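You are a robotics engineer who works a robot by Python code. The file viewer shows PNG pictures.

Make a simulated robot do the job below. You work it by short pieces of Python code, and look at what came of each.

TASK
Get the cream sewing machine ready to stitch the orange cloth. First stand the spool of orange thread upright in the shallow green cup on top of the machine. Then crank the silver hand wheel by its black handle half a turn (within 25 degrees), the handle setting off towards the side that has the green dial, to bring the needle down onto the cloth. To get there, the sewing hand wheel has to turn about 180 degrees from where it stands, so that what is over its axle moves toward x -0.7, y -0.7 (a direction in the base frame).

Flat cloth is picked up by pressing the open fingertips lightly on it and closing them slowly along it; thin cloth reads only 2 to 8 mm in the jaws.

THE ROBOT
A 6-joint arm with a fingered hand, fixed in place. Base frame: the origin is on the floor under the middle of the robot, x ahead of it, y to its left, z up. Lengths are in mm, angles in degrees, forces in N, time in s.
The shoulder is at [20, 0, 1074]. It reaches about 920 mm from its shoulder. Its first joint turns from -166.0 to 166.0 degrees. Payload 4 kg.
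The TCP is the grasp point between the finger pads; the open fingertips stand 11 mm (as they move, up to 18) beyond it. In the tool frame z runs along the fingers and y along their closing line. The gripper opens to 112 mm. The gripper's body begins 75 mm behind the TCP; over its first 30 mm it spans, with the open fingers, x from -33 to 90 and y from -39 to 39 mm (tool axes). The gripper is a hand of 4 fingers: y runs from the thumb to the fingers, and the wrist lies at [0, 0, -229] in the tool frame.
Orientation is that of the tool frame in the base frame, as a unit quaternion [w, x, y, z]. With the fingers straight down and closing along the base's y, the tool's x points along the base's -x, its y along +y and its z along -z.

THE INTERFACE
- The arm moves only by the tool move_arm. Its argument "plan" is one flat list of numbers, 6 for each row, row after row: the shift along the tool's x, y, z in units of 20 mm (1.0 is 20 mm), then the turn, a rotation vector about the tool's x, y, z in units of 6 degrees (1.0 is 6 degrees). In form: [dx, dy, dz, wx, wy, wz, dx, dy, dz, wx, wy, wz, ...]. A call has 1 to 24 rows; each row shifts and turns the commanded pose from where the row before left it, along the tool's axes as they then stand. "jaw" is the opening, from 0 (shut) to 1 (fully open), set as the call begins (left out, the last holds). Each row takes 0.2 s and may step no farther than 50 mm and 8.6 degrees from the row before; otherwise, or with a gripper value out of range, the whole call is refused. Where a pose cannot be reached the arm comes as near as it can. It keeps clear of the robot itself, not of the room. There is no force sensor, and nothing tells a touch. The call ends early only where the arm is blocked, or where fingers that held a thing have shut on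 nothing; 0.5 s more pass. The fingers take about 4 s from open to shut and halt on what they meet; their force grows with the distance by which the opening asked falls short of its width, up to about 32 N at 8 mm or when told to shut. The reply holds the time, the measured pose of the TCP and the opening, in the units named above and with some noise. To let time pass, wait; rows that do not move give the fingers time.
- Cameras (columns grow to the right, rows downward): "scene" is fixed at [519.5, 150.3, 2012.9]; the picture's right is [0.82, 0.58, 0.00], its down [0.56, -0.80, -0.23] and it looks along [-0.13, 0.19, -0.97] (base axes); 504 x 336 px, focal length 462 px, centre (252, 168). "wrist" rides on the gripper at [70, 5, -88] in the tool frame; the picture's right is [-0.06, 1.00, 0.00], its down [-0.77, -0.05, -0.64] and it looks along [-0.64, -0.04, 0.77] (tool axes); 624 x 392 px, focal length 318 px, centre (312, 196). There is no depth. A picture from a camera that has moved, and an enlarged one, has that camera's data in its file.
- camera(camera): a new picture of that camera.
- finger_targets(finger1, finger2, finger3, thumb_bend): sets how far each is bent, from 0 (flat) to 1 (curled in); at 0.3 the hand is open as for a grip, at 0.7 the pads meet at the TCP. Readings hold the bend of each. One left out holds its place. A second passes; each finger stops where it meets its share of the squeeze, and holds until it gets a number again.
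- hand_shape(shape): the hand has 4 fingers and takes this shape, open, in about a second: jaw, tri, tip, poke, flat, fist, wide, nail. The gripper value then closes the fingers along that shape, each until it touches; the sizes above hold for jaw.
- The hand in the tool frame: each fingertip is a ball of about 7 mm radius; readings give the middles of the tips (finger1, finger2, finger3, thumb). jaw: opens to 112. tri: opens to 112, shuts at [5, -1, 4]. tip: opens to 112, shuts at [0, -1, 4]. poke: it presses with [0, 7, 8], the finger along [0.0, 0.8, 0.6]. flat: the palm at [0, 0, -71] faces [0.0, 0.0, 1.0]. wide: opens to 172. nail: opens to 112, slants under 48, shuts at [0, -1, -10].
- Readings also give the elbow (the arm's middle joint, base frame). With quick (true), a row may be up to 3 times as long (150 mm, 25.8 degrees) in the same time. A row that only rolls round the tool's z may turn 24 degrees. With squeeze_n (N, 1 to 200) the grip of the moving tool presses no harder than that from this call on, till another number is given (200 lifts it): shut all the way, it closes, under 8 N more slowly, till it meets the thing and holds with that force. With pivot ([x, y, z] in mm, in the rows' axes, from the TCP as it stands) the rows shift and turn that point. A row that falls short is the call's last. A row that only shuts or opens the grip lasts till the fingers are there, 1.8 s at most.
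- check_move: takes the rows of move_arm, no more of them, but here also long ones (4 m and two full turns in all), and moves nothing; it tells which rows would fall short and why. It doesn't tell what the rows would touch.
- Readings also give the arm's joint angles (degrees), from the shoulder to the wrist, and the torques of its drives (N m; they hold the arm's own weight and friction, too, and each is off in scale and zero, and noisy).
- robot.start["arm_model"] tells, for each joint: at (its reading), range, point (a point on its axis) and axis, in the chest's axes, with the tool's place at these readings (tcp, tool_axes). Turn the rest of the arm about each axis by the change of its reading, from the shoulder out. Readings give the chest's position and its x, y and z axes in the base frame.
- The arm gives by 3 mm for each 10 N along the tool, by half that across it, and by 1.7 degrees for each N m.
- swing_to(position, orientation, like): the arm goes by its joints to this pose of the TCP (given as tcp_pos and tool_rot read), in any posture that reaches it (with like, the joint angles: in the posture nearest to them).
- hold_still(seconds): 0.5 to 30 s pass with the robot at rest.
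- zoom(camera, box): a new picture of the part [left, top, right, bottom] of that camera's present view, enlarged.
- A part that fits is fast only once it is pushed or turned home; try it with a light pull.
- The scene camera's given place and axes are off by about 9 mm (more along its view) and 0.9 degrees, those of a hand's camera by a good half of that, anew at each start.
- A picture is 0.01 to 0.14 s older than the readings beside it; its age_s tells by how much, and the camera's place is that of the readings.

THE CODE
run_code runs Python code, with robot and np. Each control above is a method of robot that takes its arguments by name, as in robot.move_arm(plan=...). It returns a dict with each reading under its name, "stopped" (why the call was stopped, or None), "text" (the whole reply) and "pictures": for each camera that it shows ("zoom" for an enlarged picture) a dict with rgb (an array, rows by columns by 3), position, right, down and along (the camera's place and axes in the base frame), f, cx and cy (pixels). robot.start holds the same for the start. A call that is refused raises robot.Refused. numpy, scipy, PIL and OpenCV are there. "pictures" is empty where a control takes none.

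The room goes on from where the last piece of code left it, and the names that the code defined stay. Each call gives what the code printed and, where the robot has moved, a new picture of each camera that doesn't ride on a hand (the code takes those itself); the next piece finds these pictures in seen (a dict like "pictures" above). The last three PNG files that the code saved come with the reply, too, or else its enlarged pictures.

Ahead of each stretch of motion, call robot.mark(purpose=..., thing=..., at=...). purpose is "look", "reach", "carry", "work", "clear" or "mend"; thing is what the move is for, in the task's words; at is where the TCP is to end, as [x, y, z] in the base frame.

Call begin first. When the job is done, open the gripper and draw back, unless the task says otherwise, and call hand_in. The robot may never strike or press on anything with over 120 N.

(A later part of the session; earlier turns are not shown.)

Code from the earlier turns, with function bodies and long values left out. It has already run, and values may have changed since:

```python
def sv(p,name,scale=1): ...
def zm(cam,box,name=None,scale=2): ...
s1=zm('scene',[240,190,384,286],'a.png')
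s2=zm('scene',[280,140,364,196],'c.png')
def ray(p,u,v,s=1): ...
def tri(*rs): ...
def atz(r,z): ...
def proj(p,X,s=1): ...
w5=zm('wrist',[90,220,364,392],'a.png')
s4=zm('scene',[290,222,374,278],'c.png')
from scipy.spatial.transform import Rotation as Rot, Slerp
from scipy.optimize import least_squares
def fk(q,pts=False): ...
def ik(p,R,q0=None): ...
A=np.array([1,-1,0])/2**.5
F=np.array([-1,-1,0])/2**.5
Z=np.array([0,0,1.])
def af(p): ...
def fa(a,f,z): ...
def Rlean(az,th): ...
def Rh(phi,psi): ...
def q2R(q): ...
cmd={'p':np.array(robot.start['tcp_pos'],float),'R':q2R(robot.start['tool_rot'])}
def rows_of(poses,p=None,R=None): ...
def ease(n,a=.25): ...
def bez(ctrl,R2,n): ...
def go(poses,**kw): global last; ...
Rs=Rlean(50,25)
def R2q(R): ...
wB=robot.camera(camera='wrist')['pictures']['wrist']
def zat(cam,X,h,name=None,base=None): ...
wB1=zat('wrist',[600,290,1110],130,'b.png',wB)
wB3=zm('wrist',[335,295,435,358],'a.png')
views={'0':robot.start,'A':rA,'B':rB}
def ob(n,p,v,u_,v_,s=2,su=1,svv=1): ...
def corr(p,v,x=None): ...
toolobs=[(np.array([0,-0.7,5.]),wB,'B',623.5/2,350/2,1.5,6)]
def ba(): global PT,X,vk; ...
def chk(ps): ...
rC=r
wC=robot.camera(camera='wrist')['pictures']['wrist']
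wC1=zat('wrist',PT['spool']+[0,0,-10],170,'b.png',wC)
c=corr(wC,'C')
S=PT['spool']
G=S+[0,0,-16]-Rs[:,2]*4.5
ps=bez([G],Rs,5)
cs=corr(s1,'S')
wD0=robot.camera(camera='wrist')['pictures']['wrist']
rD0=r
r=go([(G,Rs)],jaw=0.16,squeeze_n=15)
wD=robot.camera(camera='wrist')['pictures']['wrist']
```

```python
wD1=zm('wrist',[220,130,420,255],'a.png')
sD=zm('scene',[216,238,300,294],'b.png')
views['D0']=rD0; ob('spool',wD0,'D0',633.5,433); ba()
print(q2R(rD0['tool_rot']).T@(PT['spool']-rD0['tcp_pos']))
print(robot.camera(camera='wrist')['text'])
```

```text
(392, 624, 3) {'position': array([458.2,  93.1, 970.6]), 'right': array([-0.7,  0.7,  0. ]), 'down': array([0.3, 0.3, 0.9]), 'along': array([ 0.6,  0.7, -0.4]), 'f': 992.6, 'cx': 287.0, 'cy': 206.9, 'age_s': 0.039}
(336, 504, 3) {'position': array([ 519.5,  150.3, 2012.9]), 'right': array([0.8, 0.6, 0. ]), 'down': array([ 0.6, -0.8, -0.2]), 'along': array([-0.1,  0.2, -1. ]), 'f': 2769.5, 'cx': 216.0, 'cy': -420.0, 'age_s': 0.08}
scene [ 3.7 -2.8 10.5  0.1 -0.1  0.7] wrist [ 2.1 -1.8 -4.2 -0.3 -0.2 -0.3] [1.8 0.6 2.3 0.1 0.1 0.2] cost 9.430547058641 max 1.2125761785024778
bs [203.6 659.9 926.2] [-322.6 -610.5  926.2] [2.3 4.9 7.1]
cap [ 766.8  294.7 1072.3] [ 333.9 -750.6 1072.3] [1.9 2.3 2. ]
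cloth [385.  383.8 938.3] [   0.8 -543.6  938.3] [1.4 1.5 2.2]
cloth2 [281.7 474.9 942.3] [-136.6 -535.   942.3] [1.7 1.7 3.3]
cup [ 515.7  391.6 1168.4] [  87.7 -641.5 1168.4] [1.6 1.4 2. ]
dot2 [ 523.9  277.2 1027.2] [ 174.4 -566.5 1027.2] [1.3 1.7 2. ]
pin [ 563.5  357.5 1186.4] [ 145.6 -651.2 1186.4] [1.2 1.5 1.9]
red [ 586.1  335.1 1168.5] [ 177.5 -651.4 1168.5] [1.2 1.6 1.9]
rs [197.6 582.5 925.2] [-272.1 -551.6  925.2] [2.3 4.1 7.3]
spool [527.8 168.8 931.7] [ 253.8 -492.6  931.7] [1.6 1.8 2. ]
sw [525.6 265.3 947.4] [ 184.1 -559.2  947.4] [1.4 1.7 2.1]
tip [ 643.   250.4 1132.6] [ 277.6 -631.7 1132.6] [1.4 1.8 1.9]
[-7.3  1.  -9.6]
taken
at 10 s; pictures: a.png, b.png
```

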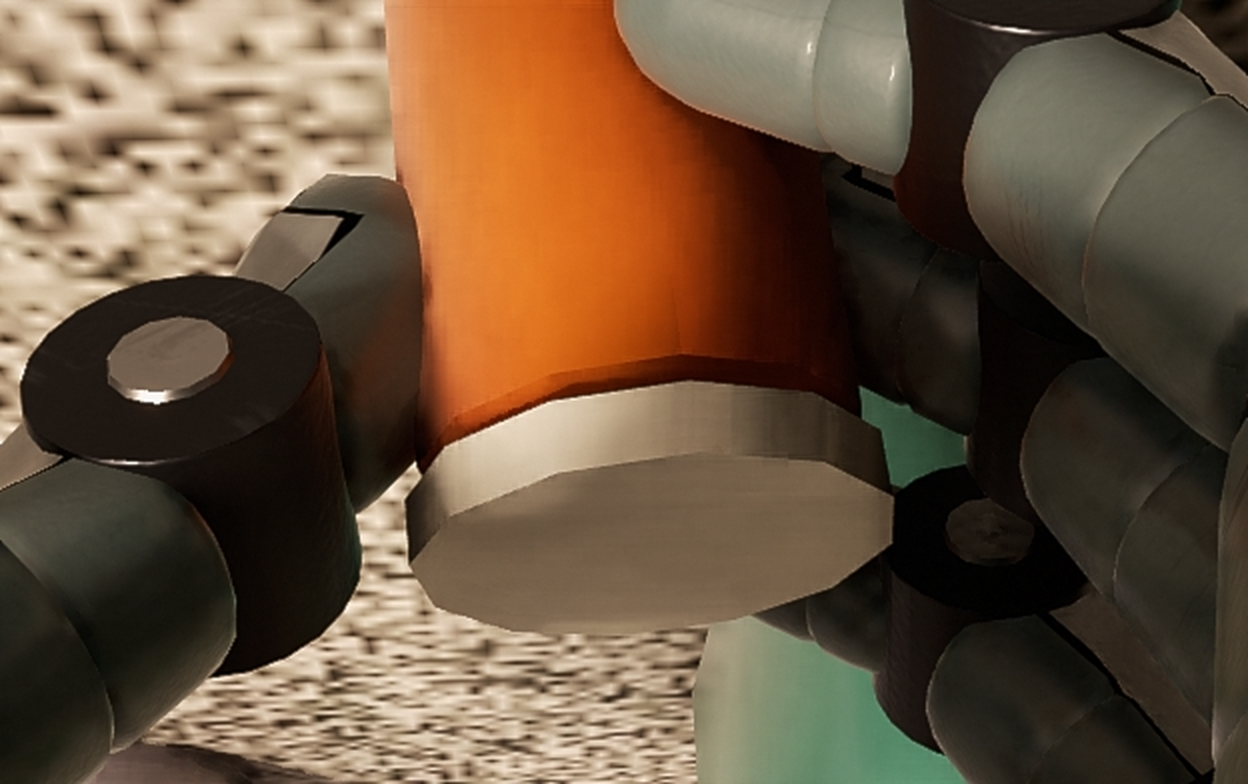

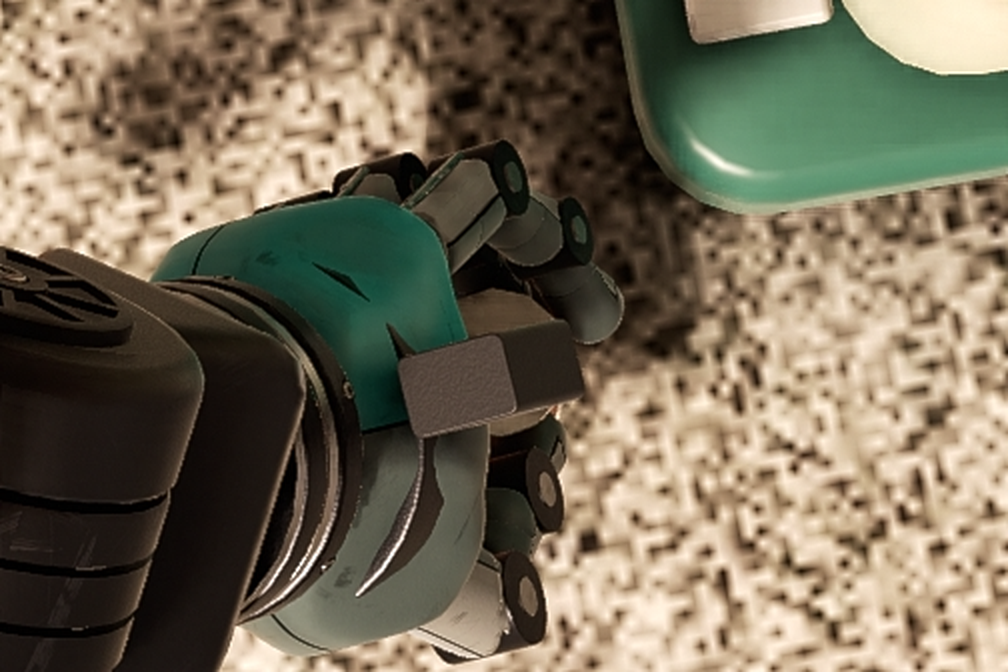

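```python
cup=PT['cup'].copy()
robot.mark(purpose='carry',thing='spool of orange thread',at=[float(cup[0]),float(cup[1]),1200.])
ps=bez([G+[0,0,30]],Rs,3)
if chk(ps):
    r=go(ps); rE=r
    wE=robot.camera(camera='wrist')['pictures']['wrist']; sv(wE,'a.png',2)
```

```text
every row is in reach
fingertips at the last pose, as now bent (base frame): [[509.0, 161.0, 939.0], [516.0, 179.0, 946.0], [531.0, 188.0, 955.0], [536.0, 160.0, 949.0]]
clock: 11.4
tcp_pos: [527.5, 166.0, 950.5]
tool_rot: [0.197, -0.412, 0.885, 0.091]
grip_width: 15.7
shape: jaw
bend: [0.65, 0.64, 0.65, 0.64]
fingertips: [[19.0, 13.0, 3.8], [-0.4, 15.2, 4.7], [-18.7, 13.6, 3.7], [0.0, -16.0, 3.3]]
joint angles: [-9.0, 33.7, 0.0, 109.9, -16.7, 16.3, -123.3]
joint torques: [0.22, -17.01, -0.49, -4.96, -0.42, -0.38, -0.18]
elbow: [264.8, 36.6, 1374.6]
joints allow a turn about the tool's z of: [290.0, -40.0]
chest position: [-0.0, -1.0, 1075.0]
chest axes: [[1.0, 0.0, 0.0], [0.0, 1.0, 0.0], [0.0, 0.0, 1.0]]
stopped None err [ 0.8 -1.1  0.6] [ 0.  -0.1 -0.1]
at 11 s; pictures: scene, a.png
```

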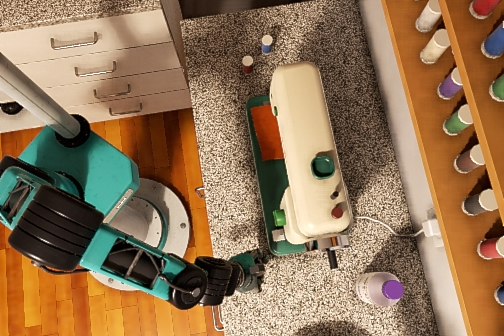

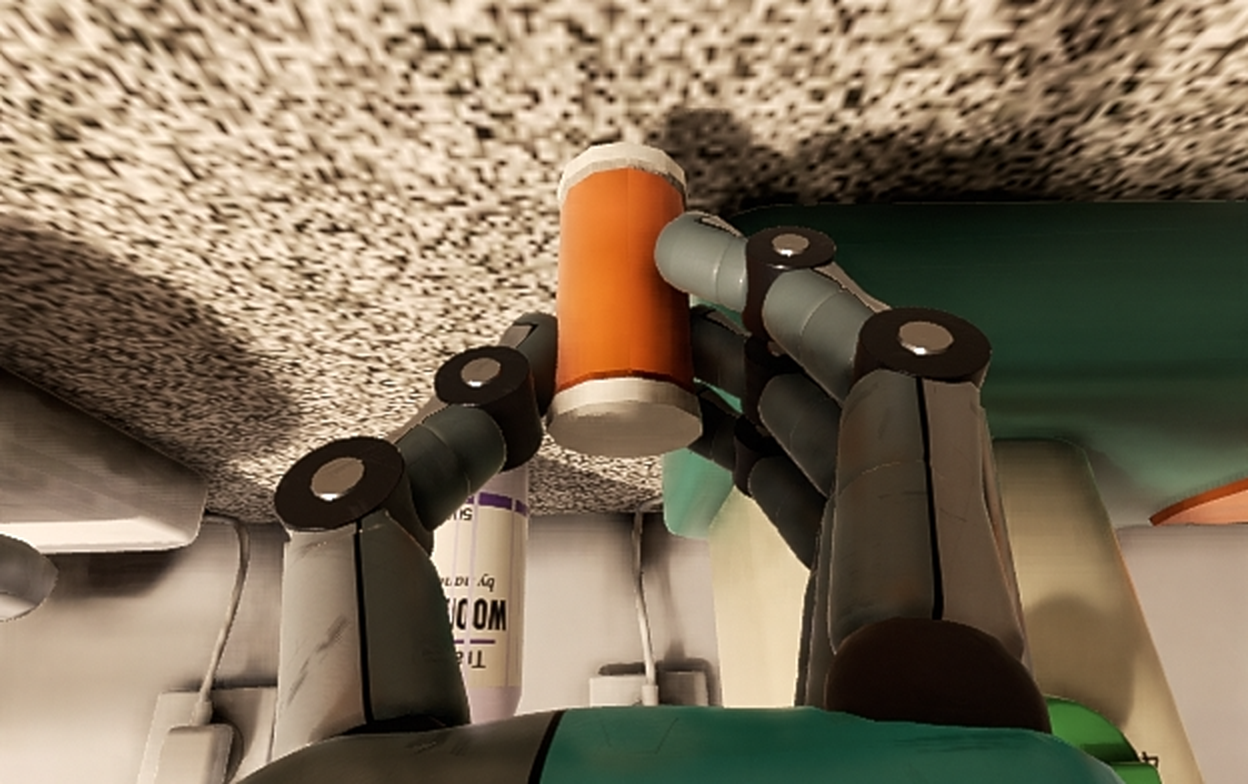

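```python
Rc=Rlean(40,25)
H=np.array([cup[0],cup[1],1168.4+14+40])-Rc[:,2]*4.5
ps=bez([fa(252,-470,1170),fa(150,-530,1280),H],Rc,15)
q=np.array(r['joint angles'])
for p_,R_ in ps:
    q,e=ik(p_,R_,q); print(af(p_),q,e)
ok=all((af(p_)[1]>-545) or p_[2]>1205 for p_,_ in ps); print(ok)
if chk(ps) and ok:
    r=go(ps); rF=r; views['F']=r
    wF=robot.camera(camera='wrist')['pictures']['wrist']; sv(wF,'a.png',2)
    wF1=zm('wrist',[200,0,424,140],'b.png')
```

```text
[ 254.2 -489.9  956.7] [  -9.    33.1    0.   109.8  -16.8   17.  -123.1] 0.0
[ 253.6 -488.6  973.5] [  -9.    31.1    0.   109.4  -16.9   19.2 -122. ] 0.0
[ 251.9 -487.1 1000.2] [  -9.1   28.2    0.   108.4  -17.    22.7 -120.2] 0.0
[ 247.7 -486.6 1036.7] [  -9.6   24.6    0.   106.5  -17.2   27.7 -117.4] 0.0
[ 241.  -488.  1073.4] [ -10.5   21.4    0.   103.8  -17.5   33.  -114.2] 0.0
[ 231.5 -491.8 1109.3] [ -12.    18.9    0.   100.3  -17.7   38.4 -110.5] 0.0
[ 218.9 -498.6 1143.8] [ -14.    17.1    0.    96.1  -17.8   43.7 -106.5] 0.0
[ 203.  -509.2 1175.9] [ -16.7   16.2    0.    91.1  -17.5   48.9 -102.3] 0.0
[ 183.5 -524.3 1203.9] [-20.1  16.5   0.   85.4 -16.7  53.9 -98. ] 0.0
[ 161.  -544.8 1225.4] [-24.2  18.    0.   79.  -14.9  58.3 -94.2] 0.0
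[ 136.9 -570.3 1237.7] [-28.7  20.8   0.   72.3 -12.   62.  -91.5] 0.0
[ 114.  -598.9 1239.2] [-32.9  24.7   0.   65.7  -8.1  64.6 -90.1] 0.0
[  99.1 -620.6 1234.3] [-35.6  28.    0.   61.1  -5.1  65.9 -89.8] 0.0
[  90.8 -634.2 1229. ] [-37.1  30.2   0.   58.2  -3.3  66.6 -89.8] 0.0
[  87.6 -639.7 1226.5] [-37.6  31.2   0.   57.   -2.6  66.8 -89.8] 0.0
True
every row is in reach
fingertips at the last pose, as now bent (base frame): [[494.0, 390.0, 1215.0], [506.0, 403.0, 1223.0], [520.0, 413.0, 1231.0], [526.0, 379.0, 1224.0]]
clock: 14.8
tcp_pos: [514.6, 389.5, 1225.7]
tool_rot: [0.203, -0.336, 0.917, 0.073]
grip_width: 15.4
shape: jaw
bend: [0.65, 0.64, 0.65, 0.65]
fingertips: [[19.0, 13.0, 3.8], [0.3, 14.6, 4.8], [-18.7, 13.6, 3.7], [0.0, -16.0, 3.3]]
joint angles: [-37.6, 31.2, 0.0, 57.1, -2.5, 66.8, -90.1]
joint torques: [-0.17, -18.03, -0.1, -6.44, 0.06, -0.55, -0.18]
elbow: [207.4, 142.9, 1388.6]
joints allow a turn about the tool's z of: [260.0, -80.0]
chest position: [-0.0, -1.0, 1075.0]
chest axes: [[1.0, 0.0, 0.0], [0.0, 1.0, 0.0], [0.0, 0.0, 1.0]]
stopped None err [ 0.4 -0.9 -0.8] [-0.2 -0.   0.2]
(392, 624, 3) {'position': array([ 434.2,  328.5, 1276.8]), 'right': array([-0.6,  0.8,  0. ]), 'down': array([0.4, 0.2, 0.9]), 'along': array([ 0.7,  0.6, -0.4]), 'f': 886.2, 'cx': 312.0, 'cy': 546.0, 'age_s': 0.026}
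at 15 s; pictures: scene, a.png, b.png
```

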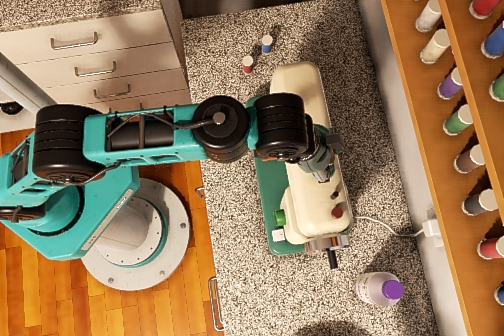

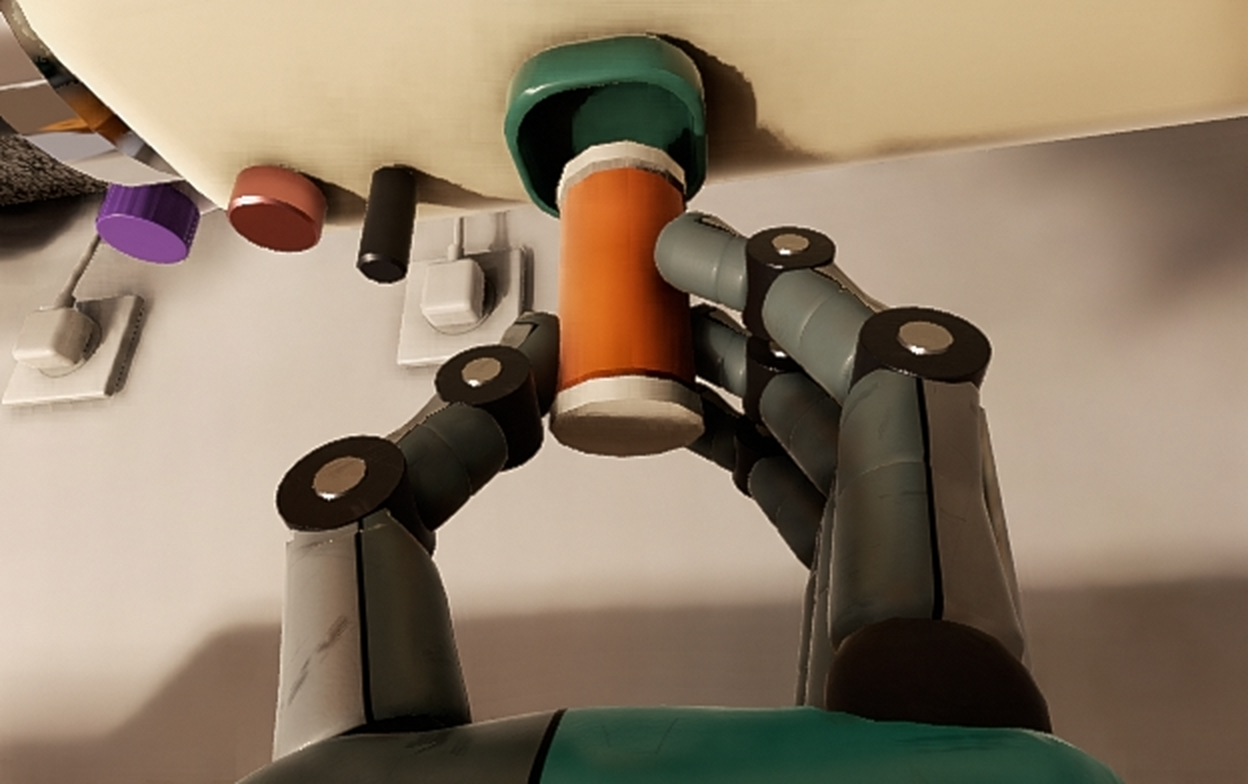

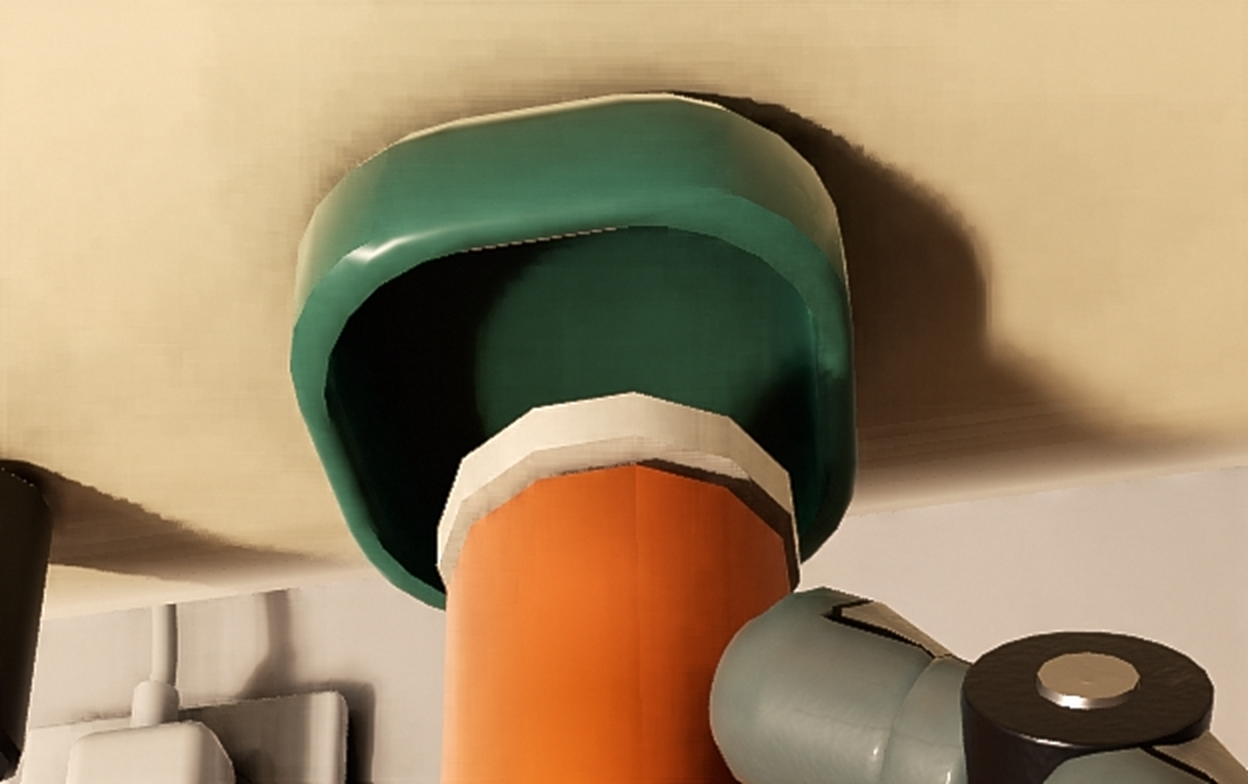

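```python
ob('pin',wF,'F',382.5,270);ob('red',wF,'F',276,227);ob('cap',wF,'F',141,238,su=1.5,svv=1.5)
ba(); cup=PT['cup']
c=corr(wF1,'F')
inner=[(330,355),(380,290),(430,260),(520,241),(620,228),(710,235),(780,275),(812,320),(818,420),(327,400),(360,500),(400,565)]
for u,v in inner: print(af(atz(ray(c,u,v,2),cup[2])-cup))
cs2=corr(s2,'S'); print('scene inner',[af(atz(ray(cs2,u,v,2),cup[2])-cup) for u,v in ((393,330),(645,310),(500,203),(530,444))])
# spool foot
zb=rF['tcp_pos'][2]-(919.9-876.2)
P=np.array([atz(ray(c,u,v,2),zb) for u,v in ((438,536),(461,459),(533,408),(634,392),(729,414),(790,474))])
s=least_squares(lambda x:np.linalg.norm(P[:,:2]-x[:2],axis=1)-x[2],[*cup[:2],13]); print('foot',s.x,zb, af(np.r_[s.x[:2],zb]-cup))
foot=np.r_[s.x[:2],zb]
cF=corr(wF,'F'); o,d=ray(cF,627.5,427,2); top=o+d*114.8/(d@cF['along']); print('top',top,top-foot)
# machine top from pin base
cB=corr(wB3,'B'); o,d=ray(cB,772,278,2); t=((PT['pin']-o)@F)/(d@F); print('pin base',o+t*d)
o,d=ray(c,560,102,2); t=((cup+22*F-o)@F)/(d@F); print('cup base front',o+t*d)
print(af(cup))
```

```text
scene [ 4.2 -4.3 12.   0.2  0.   0.5] wrist [ 3.3 -1.6 -5.4 -0.4 -0.3 -0.1] [1.3 0.6 2.1 0.1 0.1 0.1] cost 11.717197725270902 max 1.5443303309584453
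bs [204.5 660.6 927.9] [-322.6 -611.7  927.9] [2.  4.9 7. ]
cap [ 766.5  292.3 1073.6] [ 335.3 -748.7 1073.6] [1.7 1.8 1.9]
cloth [384.9 383.7 939.5] [   0.8 -543.4  939.5] [1.2 1.5 2. ]
cloth2 [281.9 475.3 943.5] [-136.8 -535.4  943.5] [1.4 1.7 3.2]
cup [ 516.   390.7 1169.5] [  88.6 -641.1 1169.5] [1.5 1.2 1.9]
dot2 [ 523.6  276.3 1028.2] [ 174.9 -565.6 1028.2] [1.3 1.6 1.9]
pin [ 563.6  356.1 1187.7] [ 146.8 -650.3 1187.7] [1.1 1.1 1.7]
red [ 586.5  334.1 1169.7] [ 178.4 -650.9 1169.7] [1.2 1.3 1.7]
rs [198.2 583.3 926.7] [-272.3 -552.6  926.7] [2.  4.  7.2]
spool [527.  167.9 932.3] [ 253.9 -491.4  932.3] [1.5 1.7 1.9]
sw [525.1 264.4 948.4] [ 184.3 -558.3  948.4] [1.3 1.6 2. ]
tip [ 642.8  248.7 1133.6] [ 278.7 -630.4 1133.6] [1.4 1.5 1.8]
[19.7 10.5  0. ]
[14.3 15.7  0. ]
[10.1 17.7  0. ]
[ 3.3 18.2  0. ]
[-4.1 18.1  0. ]
[-10.4  16.4   0. ]
[-15.3  12.1   0. ]
[-17.5   7.6   0. ]
[-17.5  -2.6   0. ]
[21.2  6.2  0. ]
[21.6 -4.9  0. ]
[ 20.3 -13.2   0. ]
scene inner [array([-2.1, 19.6,  0. ]), array([  1.2, -20.5,   0. ]), array([-19.8,  -1.2,   0. ]), array([19.6,  1.8,  0. ])]
foot [514.5 390.8  14.1] 1182.0 [-1.1  0.9 12.5]
top [ 514.9  390.  1237.3] [ 0.3 -0.8 55.3]
pin base [ 563.2  356.4 1159.3]
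cup base front [ 500.1  375.5 1160.5]
[  88.6 -641.1 1169.5]
at 15 s; pictures: none, as the robot has not moved
```

```python
sh=3.0*A-1.8*F
Pl=H+sh+[0,0,-22]
ps=bez([H+sh+[0,0,-4],Pl],Rc,5)
robot.mark(purpose='carry',thing='spool of orange thread',at=[float(v) for v in Pl])
if chk(ps):
    r=go(ps); rG=r
    wG=robot.camera(camera='wrist')['pictures']['wrist']; sv(wG,'a.png',2)
    wG1=zm('wrist',[200,0,424,140],'b.png')
```

```text
every row is in reach
fingertips at the last pose, as now bent (base frame): [[497.0, 390.0, 1193.0], [510.0, 402.0, 1200.0], [524.0, 412.0, 1209.0], [529.0, 378.0, 1201.0]]
clock: 16.1
tcp_pos: [518.2, 389.8, 1204.1]
tool_rot: [0.203, -0.336, 0.917, 0.074]
grip_width: 15.3
shape: jaw
bend: [0.65, 0.64, 0.65, 0.65]
fingertips: [[19.0, 13.0, 3.8], [0.3, 14.6, 4.8], [-18.7, 13.6, 3.7], [0.0, -16.0, 3.3]]
joint angles: [-37.3, 31.2, 0.0, 61.2, -2.4, 62.6, -90.5]
joint torques: [-0.46, -17.88, -0.32, -6.45, 0.14, -0.32, -0.15]
elbow: [202.8, 141.8, 1387.4]
joints allow a turn about the tool's z of: [260.0, -80.0]
chest position: [-0.0, -1.0, 1075.0]
chest axes: [[1.0, 0.0, 0.0], [0.0, 1.0, 0.0], [0.0, 0.0, 1.0]]
stopped None err [ 0.6  0.3 -0.4] [-0.1  0.   0.2]
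(392, 624, 3) {'position': array([ 438.6,  329.9, 1253.8]), 'right': array([-0.6,  0.8,  0. ]), 'down': array([0.4, 0.2, 0.9]), 'along': array([ 0.7,  0.6, -0.4]), 'f': 886.2, 'cx': 312.0, 'cy': 546.0, 'age_s': 0.027}
at 16 s; pictures: scene, a.png, b.png
```

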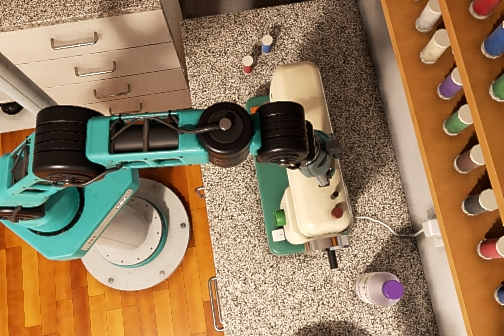

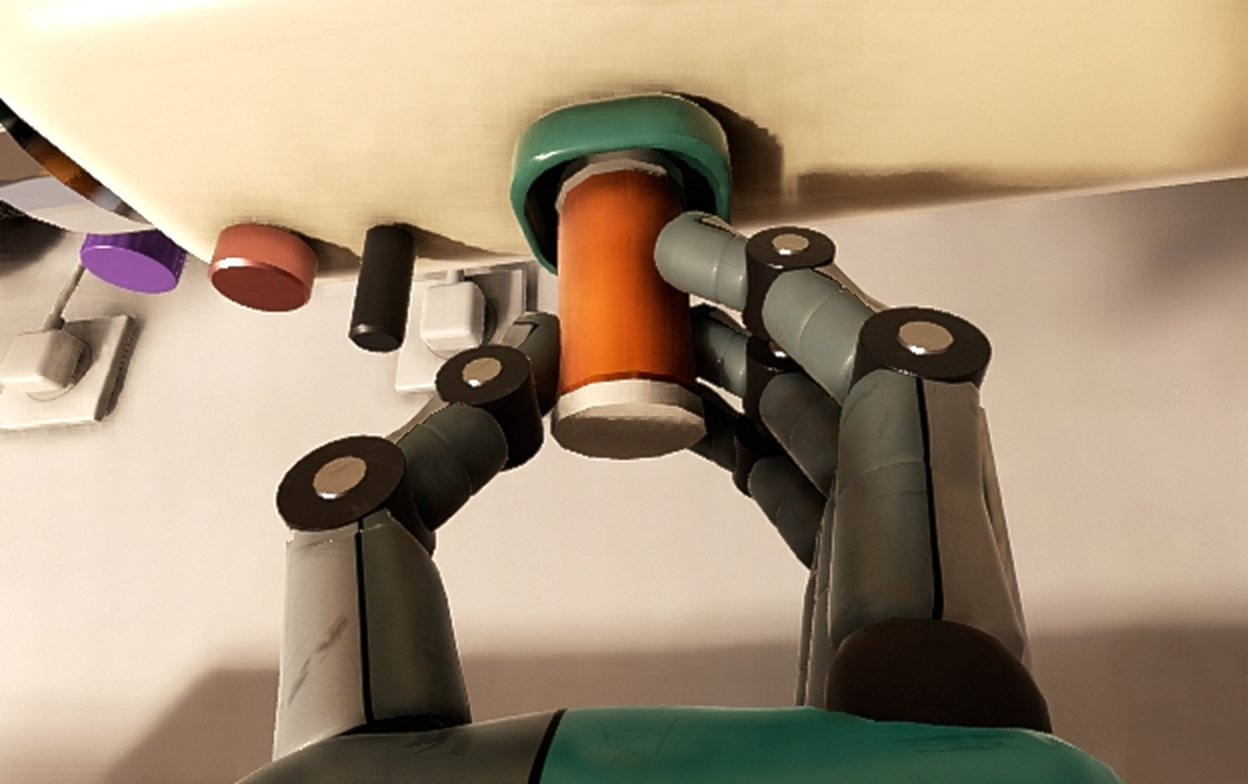

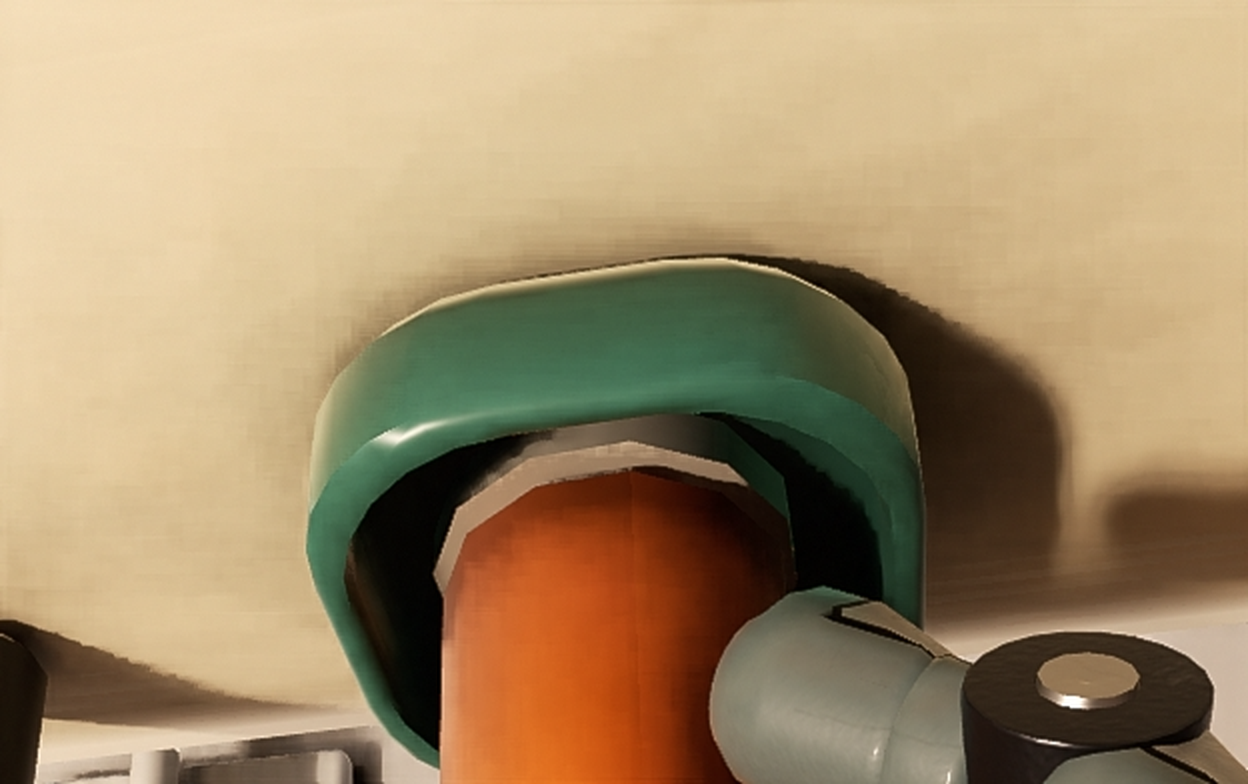

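```python
views['G']=rG; ob('pin',wG,'G',375,341);ob('red',wG,'G',260,289);ob('cap',wG,'G',128,270,su=1.5,svv=1.5); ba()
cs4=corr(s4,'S'); cB1=corr(wB1,'B')
T=[ray(cs4,169,248,2),ray(cs4,187,362,2),ray(cs4,704,156,2),ray(cs4,724,270,2),ray(cB1,503,62,2),ray(cB1,622,62,2),ray(cB1,513,629,2),ray(cB1,640,627,2)]
def dist2(r_,c):
    o=af(r_[0])[1:];d=af(r_[1])[1:];d=d/np.linalg.norm(d);e=c-o;return abs(e[0]*d[1]-e[1]*d[0])
s=least_squares(lambda x:[dist2(t,x[:2])-x[2] for t in T],[-625,1100,44]);print('wheel',s.x,s.fun); WC=s.x[:2]
T=[ray(cs4,446,350,2),ray(cs4,486,562,2),ray(cs4,541,338,2),ray(cs4,583,548,2),ray(cB1,260,489,2),ray(cB1,470,484,2),ray(cB1,258,594,2),ray(cB1,470,586,2)]
s=least_squares(lambda x:[dist2(t,x[:2])-x[2] for t in T],[-630.4,1133.6,7]);print('handle',s.x,s.fun); HC=s.x[:2]
print('r',np.linalg.norm(HC-WC),'ang',np.degrees(np.arctan2(*(HC-WC))))
def atF(r_,f): o,d=r_; return o+d*(f-o@F)/(d@F)
print('face',af(atF(ray(cB1,474,535,2),HC[0])),af(atF(ray(cB1,470,100,2),WC[0])),'tip',af(atF(ray(cB1,247,541,2),HC[0])),'scene',af(atz(ray(cs4,493,340,2),HC[1])),af(atz(ray(cs4,535,559,2),HC[1])))
print('body end',af(atF(ray(cB1,712,400,2),-600)))
for psi in (20,25,30,35):
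  for phi in (10,20,30,40):
    print(psi,phi,[ik(fa(268,f,z),Rh(phi,psi),[0,50,0,70,-60,20,-20]) for f,z in ((-631,1134),(-591,1101),(-617,1068))])
```

```text
scene [ 4.1 -4.1 12.5  0.1  0.   0.5] wrist [ 3.4 -1.6 -5.4 -0.4 -0.2 -0.1] [1.3 0.6 2.1 0.1 0.1 0.1] cost 13.443779174156207 max 1.5432784790310419
bs [204.  660.7 927.5] [-322.9 -611.4  927.5] [2.  4.9 7. ]
cap [ 766.8  292.8 1073.3] [ 335.2 -749.3 1073.3] [1.6 1.8 1.9]
cloth [384.7 383.8 939.1] [   0.7 -543.4  939.1] [1.2 1.5 2. ]
cloth2 [281.6 475.4 943.2] [-137.  -535.2  943.2] [1.4 1.7 3.2]
cup [ 515.9  390.9 1169.3] [  88.3 -641.2 1169.3] [1.5 1.2 1.9]
dot2 [ 523.6  276.5 1027.8] [ 174.8 -565.7 1027.8] [1.3 1.5 1.9]
pin [ 563.5  356.3 1187.4] [ 146.5 -650.4 1187.4] [1.1 1.1 1.7]
red [ 586.4  334.5 1169.4] [ 178.2 -651.2 1169.4] [1.1 1.2 1.7]
rs [197.8 583.3 926.4] [-272.6 -552.3  926.4] [2.  4.  7.2]
spool [527.1 168.  932.1] [ 253.9 -491.5  932.1] [1.5 1.7 1.9]
sw [525.2 264.6 948. ] [ 184.3 -558.4  948. ] [1.3 1.6 2. ]
tip [ 642.9  249.  1133.3] [ 278.5 -630.7 1133.3] [1.4 1.5 1.8]
wheel [-631.5 1102.8   44.4] [-0.3  0.2  0.3 -0.3  0.2 -0.1 -0.1  0.2]
handle [-631.2 1133.4    7.6] [-0.2  0.1 -0.  -0.1  0.1 -0.   0.2 -0.1]
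r 30.58708992831639 ang 0.47648742434290725
face [ 244.  -631.2 1133.4] [ 244.  -631.5 1061.5] tip [ 278.8 -631.2 1133.3] scene [ 243.6 -631.3 1133.4] [ 278.  -631.1 1133.4]
body end [ 209.3 -600.  1120.2]
20 10 [(array([  2.2,  46.2,   0. ,  86.3, -66.9,  -7.8, -35.6]), 0.0), (array([  5.8,  46.5,   0. ,  96.2, -70.9,  -8.9, -46.2]), 0.0), (array([  3.5,  51.8,   0. ,  91.6, -69.5, -10.9, -46.2]), 0.0)]
20 20 [(array([  1. ,  43.3,   0. ,  82.7, -60.9,   2.5, -25.7]), 0.0), (array([  4.5,  42.5,   0. ,  93.7, -63.3,  -0.2, -35.8]), 0.0), (array([  2.2,  47.6,   0. ,  89.8, -61.8,  -2.3, -36.1]), 0.0)]
20 30 [(array([ -0.5,  42.2,   0. ,  76.5, -57.2,  14.4, -16. ]), 0.0), (array([  2.7,  40.2,   0. ,  88.9, -57.8,  10.3, -26. ]), 0.0), (array([  0.5,  45.2,   0. ,  85.5, -56. ,   8.3, -26.5]), 0.0)]
20 40 [(array([ -2.1,  43.5,   0. ,  66.9, -56.7,  27.6,  -5.4]), 0.0), (array([  0.7,  39.8,   0. ,  81.9, -54.6,  22.2, -16.5]), 0.0), (array([ -1.4,  44.6,   0. ,  78.8, -52.5,  20.3, -17.2]), 0.0)]
25 10 [(array([  3.2,  49.6,   0. ,  79.5, -71.5,  -3.1, -32.9]), 0.0), (array([  6.7,  49.4,   0. ,  90.1, -74.7,  -3.8, -43.7]), 0.0), (array([  4.4,  54.6,   0. ,  85.2, -73.2,  -5.6, -43.6]), 0.0)]
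25 20 [(array([  2.2,  47. ,   0. ,  75.8, -66.6,   6.6, -22.8]), 0.0), (array([  5.5,  45.7,   0. ,  87.6, -68.3,   4.4, -33.4]), 0.0), (array([  3.3,  50.9,   0. ,  83.4, -66.6,   2.7, -33.7]), 0.0)]
25 30 [(array([  0.9,  46.5,   0. ,  68.9, -64.2,  17.8, -12. ]), 0.0), (array([  4. ,  43.8,   0. ,  82.8, -63.8,  14.3, -23.2]), 0.0), (array([  1.8,  48.8,   0. ,  79.1, -61.9,  12.5, -23.7]), 0.0)]
25 40 [(array([ -0.5,  48.7,   0. ,  57.4, -65.9,  30.3,   1.4]), 0.0), (array([  2.2,  43.8,   0. ,  75.4, -61.9,  25.5, -12.4]), 0.0), (array([  0.1,  48.6,   0. ,  71.9, -59.8,  23.9, -13.1]), 0.0)]
30 10 [(array([  3.9,  53.4,   0. ,  71.2, -76.3,   1.1, -28.9]), 0.0), (array([  7.2,  52.6,   0. ,  83.1, -78.7,   0.8, -40.1]), 0.0), (array([  5. ,  57.9,   0. ,  77.7, -77.1,  -0.7, -39.8]), 0.0)]
30 20 [(array([  3.1,  51.4,   0. ,  67.1, -72.7,  10.2, -18.2]), 0.0), (array([  6.3,  49.4,   0. ,  80.6, -73.5,   8.6, -29.9]), 0.0), (array([  4.1,  54.6,   0. ,  75.9, -71.8,   7.2, -29.9]), 0.0)]
30 30 [(array([  1.9,  51.7,   0. ,  59. , -71.9,  20.7,  -5.7]), 0.0), (array([  4.9,  47.9,   0. ,  75.5, -70.2,  17.8, -19. ]), 0.0), (array([  2.8,  53. ,   0. ,  71.2, -68.4,  16.5, -19.3]), 0.0)]
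30 40 [(array([  0.7,  56.7,   0. ,  40.8, -77.8,  32.5,  13.9]), 0.0), (array([  3.4,  48.5,   0. ,  67.2, -70. ,  28.2,  -6.6]), 0.0), (array([  1.3,  53.6,   0. ,  62.9, -67.9,  27.1,  -7. ]), 0.0)]
35 10 [(array([  4.3,  58.1,   0. ,  60.7, -81.4,   4.6, -23. ]), 0.0), (array([  7.5,  56.3,   0. ,  74.7, -83.1,   4.8, -35.4]), 0.0), (array([  5.4,  61.8,   0. ,  68.6, -81.5,   3.5, -34.6]), 0.0)]
35 20 [(array([  3.6,  56.9,   0. ,  55.5, -79.4,  13.2, -11.2]), 0.0), (array([  6.7,  53.7,   0. ,  72. , -79.1,  12.2, -24.9]), 0.0), (array([  4.6,  59. ,   0. ,  66.5, -77.5,  11.1, -24.5]), 0.0)]
35 30 [(array([  2.7,  59.1,   0. ,  43.2, -81.3,  22.9,   5. ]), 0.0), (array([  5.6,  52.8,   0. ,  66.3, -77.3,  20.8, -13. ]), 0.0), (array([  3.5,  58.1,   0. ,  61. , -75.6,  19.8, -12.8]), 0.0)]
35 40 [(array([  1.4,  60.7,   0. ,  33.8, -84. ,  31.1,  19.4]), 12.0), (array([  4.2,  54.6,   0. ,  55.6, -79.4,  30.2,   2.2]), 0.0), (array([  2.3,  60.3,   0. ,  49.4, -77.9,  29.6,   2.9]), 0.0)]
at 16 s; pictures: none, as the robot has not moved
```

```python
print('press lid edge',af(tri(ray(corr(wB,'B'),160,545,2),ray(corr(w5,'0'),800,560,2))[0]),'board',af(tri(ray(corr(wB,'B'),198,285,2),ray(corr(w5,'0'),790,335,2))[0]))
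WC=np.array([-631.3,1102.8]); RH=30.6
def crank(th,ph0=48,ph1=-12,psi=24,Ah=271,o0=3.0,o1=-1.5):
    s=th/180; phi=ph0+(ph1-ph0)*s; R=Rh(phi,psi); t=np.radians(th)
    h=fa(Ah,WC[0]+RH*np.sin(t),WC[1]+RH*np.cos(t)); ph=np.radians(phi); u=-F*np.cos(ph)-Z*np.sin(ph)
    return h+u*(o0+(o1-o0)*s)-R@np.array([0,-0.5,4.]),R
for kw in (dict(),dict(ph0=52,ph1=-20,psi=20),dict(ph0=55,ph1=-30,psi=15),dict(ph0=45,ph1=-10,psi=27)):
    q=np.array([0,50,0,55,-65,30,0]);print(kw)
    for th in range(0,181,30):
        q,e=ik(*crank(th,**kw),q); P=fk(q,True)[2]; print(th,q,e,af(P[5]),af(P[4]))
```

```text
press lid edge [ 468.7 -669.3 1103.9] board [ 484.3 -658.   959.1]
{}
0 [ -1.3  56.9   0.   33.8 -76.7  42.6  23.4] 0.0 [ 365.6 -491.4 1289.5] [ 407.9 -426.3 1289.7]
30 [  1.   45.2   0.   66.7 -63.3  26.4  -6.1] 0.0 [ 365.6 -450.6 1259.2] [ 390.5 -378.1 1272.3]
60 [  3.5  43.7   0.   79.7 -63.9  13.3 -21. ] 0.0 [ 365.7 -418.7 1217.6] [ 390.5 -347.5 1236.6]
90 [  5.3  46.4   0.   86.9 -68.3   2.3 -34.1] 0.0 [ 365.7 -399.4 1168.7] [ 395.6 -330.5 1188.5]
120 [  6.1  52.1   0.   88.8 -75.   -6.6 -45.8] 0.0 [ 365.7 -394.4 1117.6] [ 402.9 -328.  1133.2]
150 [  5.6  59.4   0.   85.5 -82.5 -13.6 -55.1] 0.0 [ 365.7 -402.8 1069.3] [ 410.1 -339.6 1077.7]
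180 [  3.1  64.4   0.   78.2 -84.  -19.5 -57.4] 25.8 [ 362.  -430.5 1046.7] [ 409.9 -369.7 1053.2]
{'ph0': 52, 'ph1': -20, 'psi': 20}
0 [ -3.1  53.5   0.   38.6 -70.4  47.1  20.8] 0.0 [ 350.5 -498.9 1303.7] [ 387.5 -430.6 1304.6]
30 [ -0.6  41.9   0.   71.  -56.9  26.7  -8.1] 0.0 [ 350.6 -450.5 1268.8] [ 369.6 -377.1 1285.3]
60 [  2.5  40.7   0.   85.  -58.9  10.3 -23.5] 0.0 [ 350.6 -413.3 1220.5] [ 371.5 -342.2 1243.9]
90 [  4.8  44.5   0.   92.5 -65.8  -3.4 -38.1] 0.0 [ 350.6 -391.4 1163.3] [ 379.7 -323.2 1186.7]
120 [  5.7  52.    0.   93.9 -75.8 -13.6 -52.2] 0.0 [ 350.6 -386.7 1103.2] [ 390.  -321.6 1119.1]
150 [  4.5  60.2   0.   88.7 -84.  -20.8 -61.6] 11.4 [ 349.6 -402.5 1055.1] [ 396.5 -341.  1062.2]
180 [  1.1  66.5   0.   76.1 -84.  -27.1 -60.2] 51.4 [ 351.1 -445.3 1033.3] [ 401.1 -386.2 1039.8]
{'ph0': 55, 'ph1': -30, 'psi': 15}
0 [ -5.7  47.6   0.   48.9 -57.4  49.1  11.3] 0.0 [ 331.2 -504.5 1315.4] [ 355.4 -430.9 1320.1]
30 [ -2.6  38.1   0.   76.7 -48.9  24.8 -11.5] 0.0 [ 331.2 -448.  1275.2] [ 343.1 -374.3 1296.6]
60 [  1.1  37.5   0.   91.4 -53.5   4.5 -26.7] 0.0 [ 331.2 -405.5 1218.8] [ 348.6 -335.6 1247.8]
90 [  4.   43.1   0.   98.9 -64.3 -11.8 -43.3] 0.0 [ 331.3 -382.1 1151.8] [ 361.4 -315.7 1178.4]
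120 [  5.   53.5   0.   98.8 -79.3 -22.8 -60.9] 0.0 [ 331.3 -380.1 1081.4] [ 375.2 -317.3 1094.3]
150 [  2.3  61.1   0.   89.2 -84.  -29.3 -65. ] 39.1 [ 333.1 -413.7 1046.1] [ 382.5 -354.1 1053.2]
180 [  0.9 102.3   0.    3.  -84.  -36.2 -32.2] 72.5 [ 394.9 -490.9  929.4] [ 443.  -430.   931.5]
{'ph0': 45, 'ph1': -10, 'psi': 27}
0 [ -0.1  60.2   0.   28.4 -81.7  39.2  26.2] 0.9 [ 375.8 -486.4 1277.9] [ 422.3 -424.1 1277.6]
30 [  2.1  47.9   0.   63.5 -68.   25.3  -5.1] 0.0 [ 376.6 -450.  1249.8] [ 405.8 -378.8 1260.4]
60 [  4.3  46.3   0.   76.1 -68.1  14.1 -20. ] 0.0 [ 376.7 -421.1 1210.9] [ 405.  -350.5 1226.5]
90 [  5.9  48.7   0.   82.9 -71.6   4.5 -32.6] 0.0 [ 376.7 -403.8 1165.4] [ 408.8 -335.  1181.7]
120 [  6.5  53.8   0.   84.5 -76.9  -3.4 -43.4] 0.0 [ 376.7 -399.7 1118. ] [ 414.6 -333.3 1131.2]
150 [  5.9  60.3   0.   81.4 -83.   -9.9 -51.6] 0.0 [ 376.7 -407.9 1073.8] [ 420.7 -344.4 1081.2]
180 [  3.6  64.6   0.   75.5 -84.  -15.8 -54.4] 23.2 [ 371.1 -432.4 1052.4] [ 418.3 -371.  1058.7]
at 16 s; pictures: none, as the robot has not moved
```

```python
KW=dict(ph0=44,ph1=3,psi=23,Ah=271.5,o0=3.0,o1=-3.5)
def handpts(w):
    y=w/2+7; pts=[]
    ch=[np.array([y,4.]),np.array([y+13,-12.]),np.array([40+w*0.22,-36.]),np.array([26,-71.])]
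    for x,sg in ((19,1),(0,1),(-19,1),(0,-1)):
        for a,b,rad in zip(ch[:-1],ch[1:],(8,9.5,11)):
            for t in np.linspace(0,1,4): p=a+(b-a)*t; pts.append([x,sg*p[0],p[1],rad])
    for x in (-33,0,33,60,90):
        for yy in (-39,0,39):
            for z in (-75,-105): pts.append([x,yy,z,0])
    for a in np.arange(0,6.28,.6):
        for z in (-140,-190,-240): pts.append([55*np.cos(a),55*np.sin(a),z,0])
    pts.append([-70,0,-100,15])
    return np.array(pts)
def dbox(P,lo,hi): return np.linalg.norm(np.maximum(0,np.maximum(np.array(lo)-P,P-np.array(hi))),axis=1)
def dcyl(P,ax,c,rad,lo,hi):
    o=[i for i in range(3) if i!=ax]; return np.hypot(np.maximum(0,np.linalg.norm(P[:,o]-c,axis=1)-rad),np.maximum(0,np.maximum(lo-P[:,ax],P[:,ax]-hi)))
def clear(p,R,w,hc=None):
    h=handpts(w); W=h[:,:3]@R.T+p; P=np.c_[W@A,W@F,W[:,2]]
    d=dict(spool=dcyl(P,2,[90.5,-642.5],14,1160,1217),pin=dcyl(P,2,[146.5,-650.5],6,1150,1188),red=dcyl(P,2,[178,-651],12,1150,1170),
      body=np.minimum(dbox(P,[-160,-680,1080],[210,-580,1160]),dbox(P,[95,-700,930],[210,-563,1095])),dial=dbox(P,[135,-565,1008],[172,-535,1046]),
      wheel=dcyl(P,0,WC,44.5,210,244),handle=dcyl(P,0,HC if hc is None else hc,7.6,244,278.5))
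    return {k:int((v-h[:,3]).min()) for k,v in d.items()}
def bez2(ctrl,R2,n,r0=0,r1=None):
    ps=bez(ctrl,R2,n); r1=r1 or n; sl=Slerp([0,1],Rot.from_matrix([cmd['R'],R2]))
    e=np.r_[np.zeros(r0),ease(r1-r0,.15),np.ones(n-r1)]
    return [(p,sl(min(s,1)).as_matrix()) for (p,_),s in zip(ps,e)]
P0,R0=crank(0,**KW); pre=P0-R0[:,2]*45
ps=bez2([fa(90,-575,1290),fa(285,-530,1240),pre],R0,19,r0=4)
q=np.array(r['joint angles'])
for p_,R_ in ps:
    q,e=ik(p_,R_,q); print(af(p_),q,e,clear(p_,R_,48))
chk(ps)
for th in range(0,181,30):
    p_,R_=crank(th,**KW); q,e=ik(p_,R_,q); print(th,af(p_),q,e,clear(p_,R_,12))
```

```text
[  90.6 -639.5 1206.9] [-37.3  30.8   0.   61.5  -2.5  62.8 -90.2] 0.0 {'spool': 8, 'pin': 18, 'red': 48, 'body': 27, 'dial': 166, 'wheel': 94, 'handle': 124}
[  91.1 -635.  1212.5] [-37.2  30.    0.   61.7  -2.7  63.2 -90.2] 0.0 {'spool': 8, 'pin': 23, 'red': 52, 'body': 32, 'dial': 169, 'wheel': 97, 'handle': 127}
[  93.3 -627.5 1220.8] [-36.7  28.8   0.   62.3  -3.1  63.9 -90.1] 0.0 {'spool': 7, 'pin': 31, 'red': 58, 'body': 41, 'dial': 174, 'wheel': 102, 'handle': 131}
[  99.2 -617.2 1230.9] [-35.8  27.2   0.   63.   -4.2  64.7 -90. ] 0.0 {'spool': 11, 'pin': 42, 'red': 66, 'body': 51, 'dial': 180, 'wheel': 105, 'handle': 135}
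[ 110.9 -604.6 1240.6] [-33.2  25.7   0.   63.7  -8.8  65.6 -86.5] 0.0 {'spool': 20, 'pin': 55, 'red': 73, 'body': 61, 'dial': 185, 'wheel': 106, 'handle': 134}
[ 126.2 -593.6 1246.5] [-28.8  25.2   0.   63.4 -18.5  66.4 -77.2] 0.0 {'spool': 30, 'pin': 67, 'red': 79, 'body': 69, 'dial': 187, 'wheel': 104, 'handle': 129}
[ 143.6 -584.4 1249. ] [-23.5  26.    0.   61.7 -31.7  66.6 -63.6] 0.0 {'spool': 42, 'pin': 74, 'red': 84, 'body': 72, 'dial': 186, 'wheel': 100, 'handle': 124}
[ 162.  -577.1 1248.8] [-18.3  28.    0.   58.5 -45.1  66.1 -49.5] 0.0 {'spool': 57, 'pin': 74, 'red': 89, 'body': 70, 'dial': 184, 'wheel': 97, 'handle': 117}
[ 180.8 -571.5 1246.3] [-13.6  31.3   0.   53.4 -58.5  65.2 -34.9] 0.0 {'spool': 71, 'pin': 77, 'red': 90, 'body': 66, 'dial': 181, 'wheel': 94, 'handle': 111}
[ 199.7 -567.6 1241.7] [ -9.4  37.    0.   43.1 -75.2  64.1 -15.6] 0.3 {'spool': 86, 'pin': 82, 'red': 87, 'body': 63, 'dial': 178, 'wheel': 91, 'handle': 105}
[ 218.3 -565.5 1235.2] [ -6.3  39.2   0.   41.4 -79.2  60.9  -8.7] 2.4 {'spool': 98, 'pin': 88, 'red': 87, 'body': 62, 'dial': 176, 'wheel': 86, 'handle': 99}
[ 236.3 -565.3 1226.9] [ -3.6  41.6   0.   39.4 -82.1  57.7  -2.6] 3.6 {'spool': 111, 'pin': 94, 'red': 87, 'body': 63, 'dial': 173, 'wheel': 80, 'handle': 93}
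[ 253.1 -567.3 1216.7] [ -1.3  44.2   0.   37.5 -83.8  54.6   2.7] 4.2 {'spool': 124, 'pin': 99, 'red': 87, 'body': 62, 'dial': 169, 'wheel': 73, 'handle': 85}
[ 268.1 -572.  1204.6] [  0.4  46.6   0.   36.4 -84.   51.5   6.8] 4.0 {'spool': 136, 'pin': 103, 'red': 84, 'body': 58, 'dial': 165, 'wheel': 67, 'handle': 75}
[ 280.1 -579.6 1190.9] [  1.6  49.5   0.   34.5 -84.   48.6  11.4] 2.9 {'spool': 146, 'pin': 107, 'red': 82, 'body': 56, 'dial': 160, 'wheel': 59, 'handle': 61}
[ 286.6 -587.6 1179.3] [  2.2  52.2   0.   32.5 -84.   45.9  16.6] 0.4 {'spool': 152, 'pin': 110, 'red': 80, 'body': 56, 'dial': 154, 'wheel': 51, 'handle': 50}
[ 289.4 -594.6 1170.7] [  2.4  49.    0.   44.1 -75.9  41.7  11. ] 0.0 {'spool': 157, 'pin': 112, 'red': 80, 'body': 58, 'dial': 148, 'wheel': 45, 'handle': 42}
[ 290.4 -599.3 1165.3] [  2.5  48.1   0.   48.6 -72.8  38.8  10.7] 0.0 {'spool': 159, 'pin': 114, 'red': 80, 'body': 59, 'dial': 143, 'wheel': 41, 'handle': 37}
[ 290.6 -601.4 1163. ] [  2.5  47.9   0.   50.1 -71.8  37.7  10.8] 0.0 {'spool': 160, 'pin': 114, 'red': 80, 'body': 59, 'dial': 142, 'wheel': 39, 'handle': 34}
would fall short: row 11, 13, 15 (row 11: the arm can't take that pose from this posture; short by 9.0 mm and 3.0 degrees; another posture of the arm reaches the last pose)
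fingertips at the last pose, as now bent (base frame): [[622.0, 238.0, 1175.0], [639.0, 231.0, 1170.0], [654.0, 220.0, 1164.0], [623.0, 214.0, 1149.0]]
0 [ 273.1 -631.2 1134.2] [ -1.2  49.3   0.   53.1 -65.3  35.4   6. ] 0.0 {'spool': 129, 'pin': 94, 'red': 57, 'body': 36, 'dial': 127, 'wheel': 2, 'handle': -2}
30 [ 273.1 -614.9 1130.8] [  0.9  44.1   0.   69.2 -61.6  24.8  -8.3] 0.0 {'spool': 141, 'pin': 98, 'red': 62, 'body': 36, 'dial': 120, 'wheel': 2, 'handle': -7}
60 [ 273.1 -602.6 1120. ] [  2.9  42.7   0.   79.6 -62.   15.3 -19.3] 0.0 {'spool': 147, 'pin': 103, 'red': 70, 'body': 36, 'dial': 111, 'wheel': 2, 'handle': 3}
90 [ 273.1 -597.3 1104.8] [  4.5  44.2   0.   86.  -64.4   6.8 -29.1] 0.0 {'spool': 152, 'pin': 109, 'red': 78, 'body': 36, 'dial': 93, 'wheel': 2, 'handle': 14}
120 [ 273.1 -600.1 1089.4] [  5.2  47.7   0.   88.8 -68.1  -0.6 -37.6] 0.0 {'spool': 157, 'pin': 114, 'red': 84, 'body': 36, 'dial': 75, 'wheel': 2, 'handle': 20}
150 [ 273.1 -610.1 1077.8] [  5.   52.4   0.   88.2 -72.3  -6.8 -44.3] 0.0 {'spool': 159, 'pin': 116, 'red': 87, 'body': 36, 'dial': 59, 'wheel': 2, 'handle': 22}
180 [ 273.1 -624.2 1073.1] [  4.3  57.3   0.   84.9 -76.7 -12.2 -49.2] 0.0 {'spool': 159, 'pin': 115, 'red': 85, 'body': 36, 'dial': 50, 'wheel': 2, 'handle': 19}
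at 16 s; pictures: scene
```

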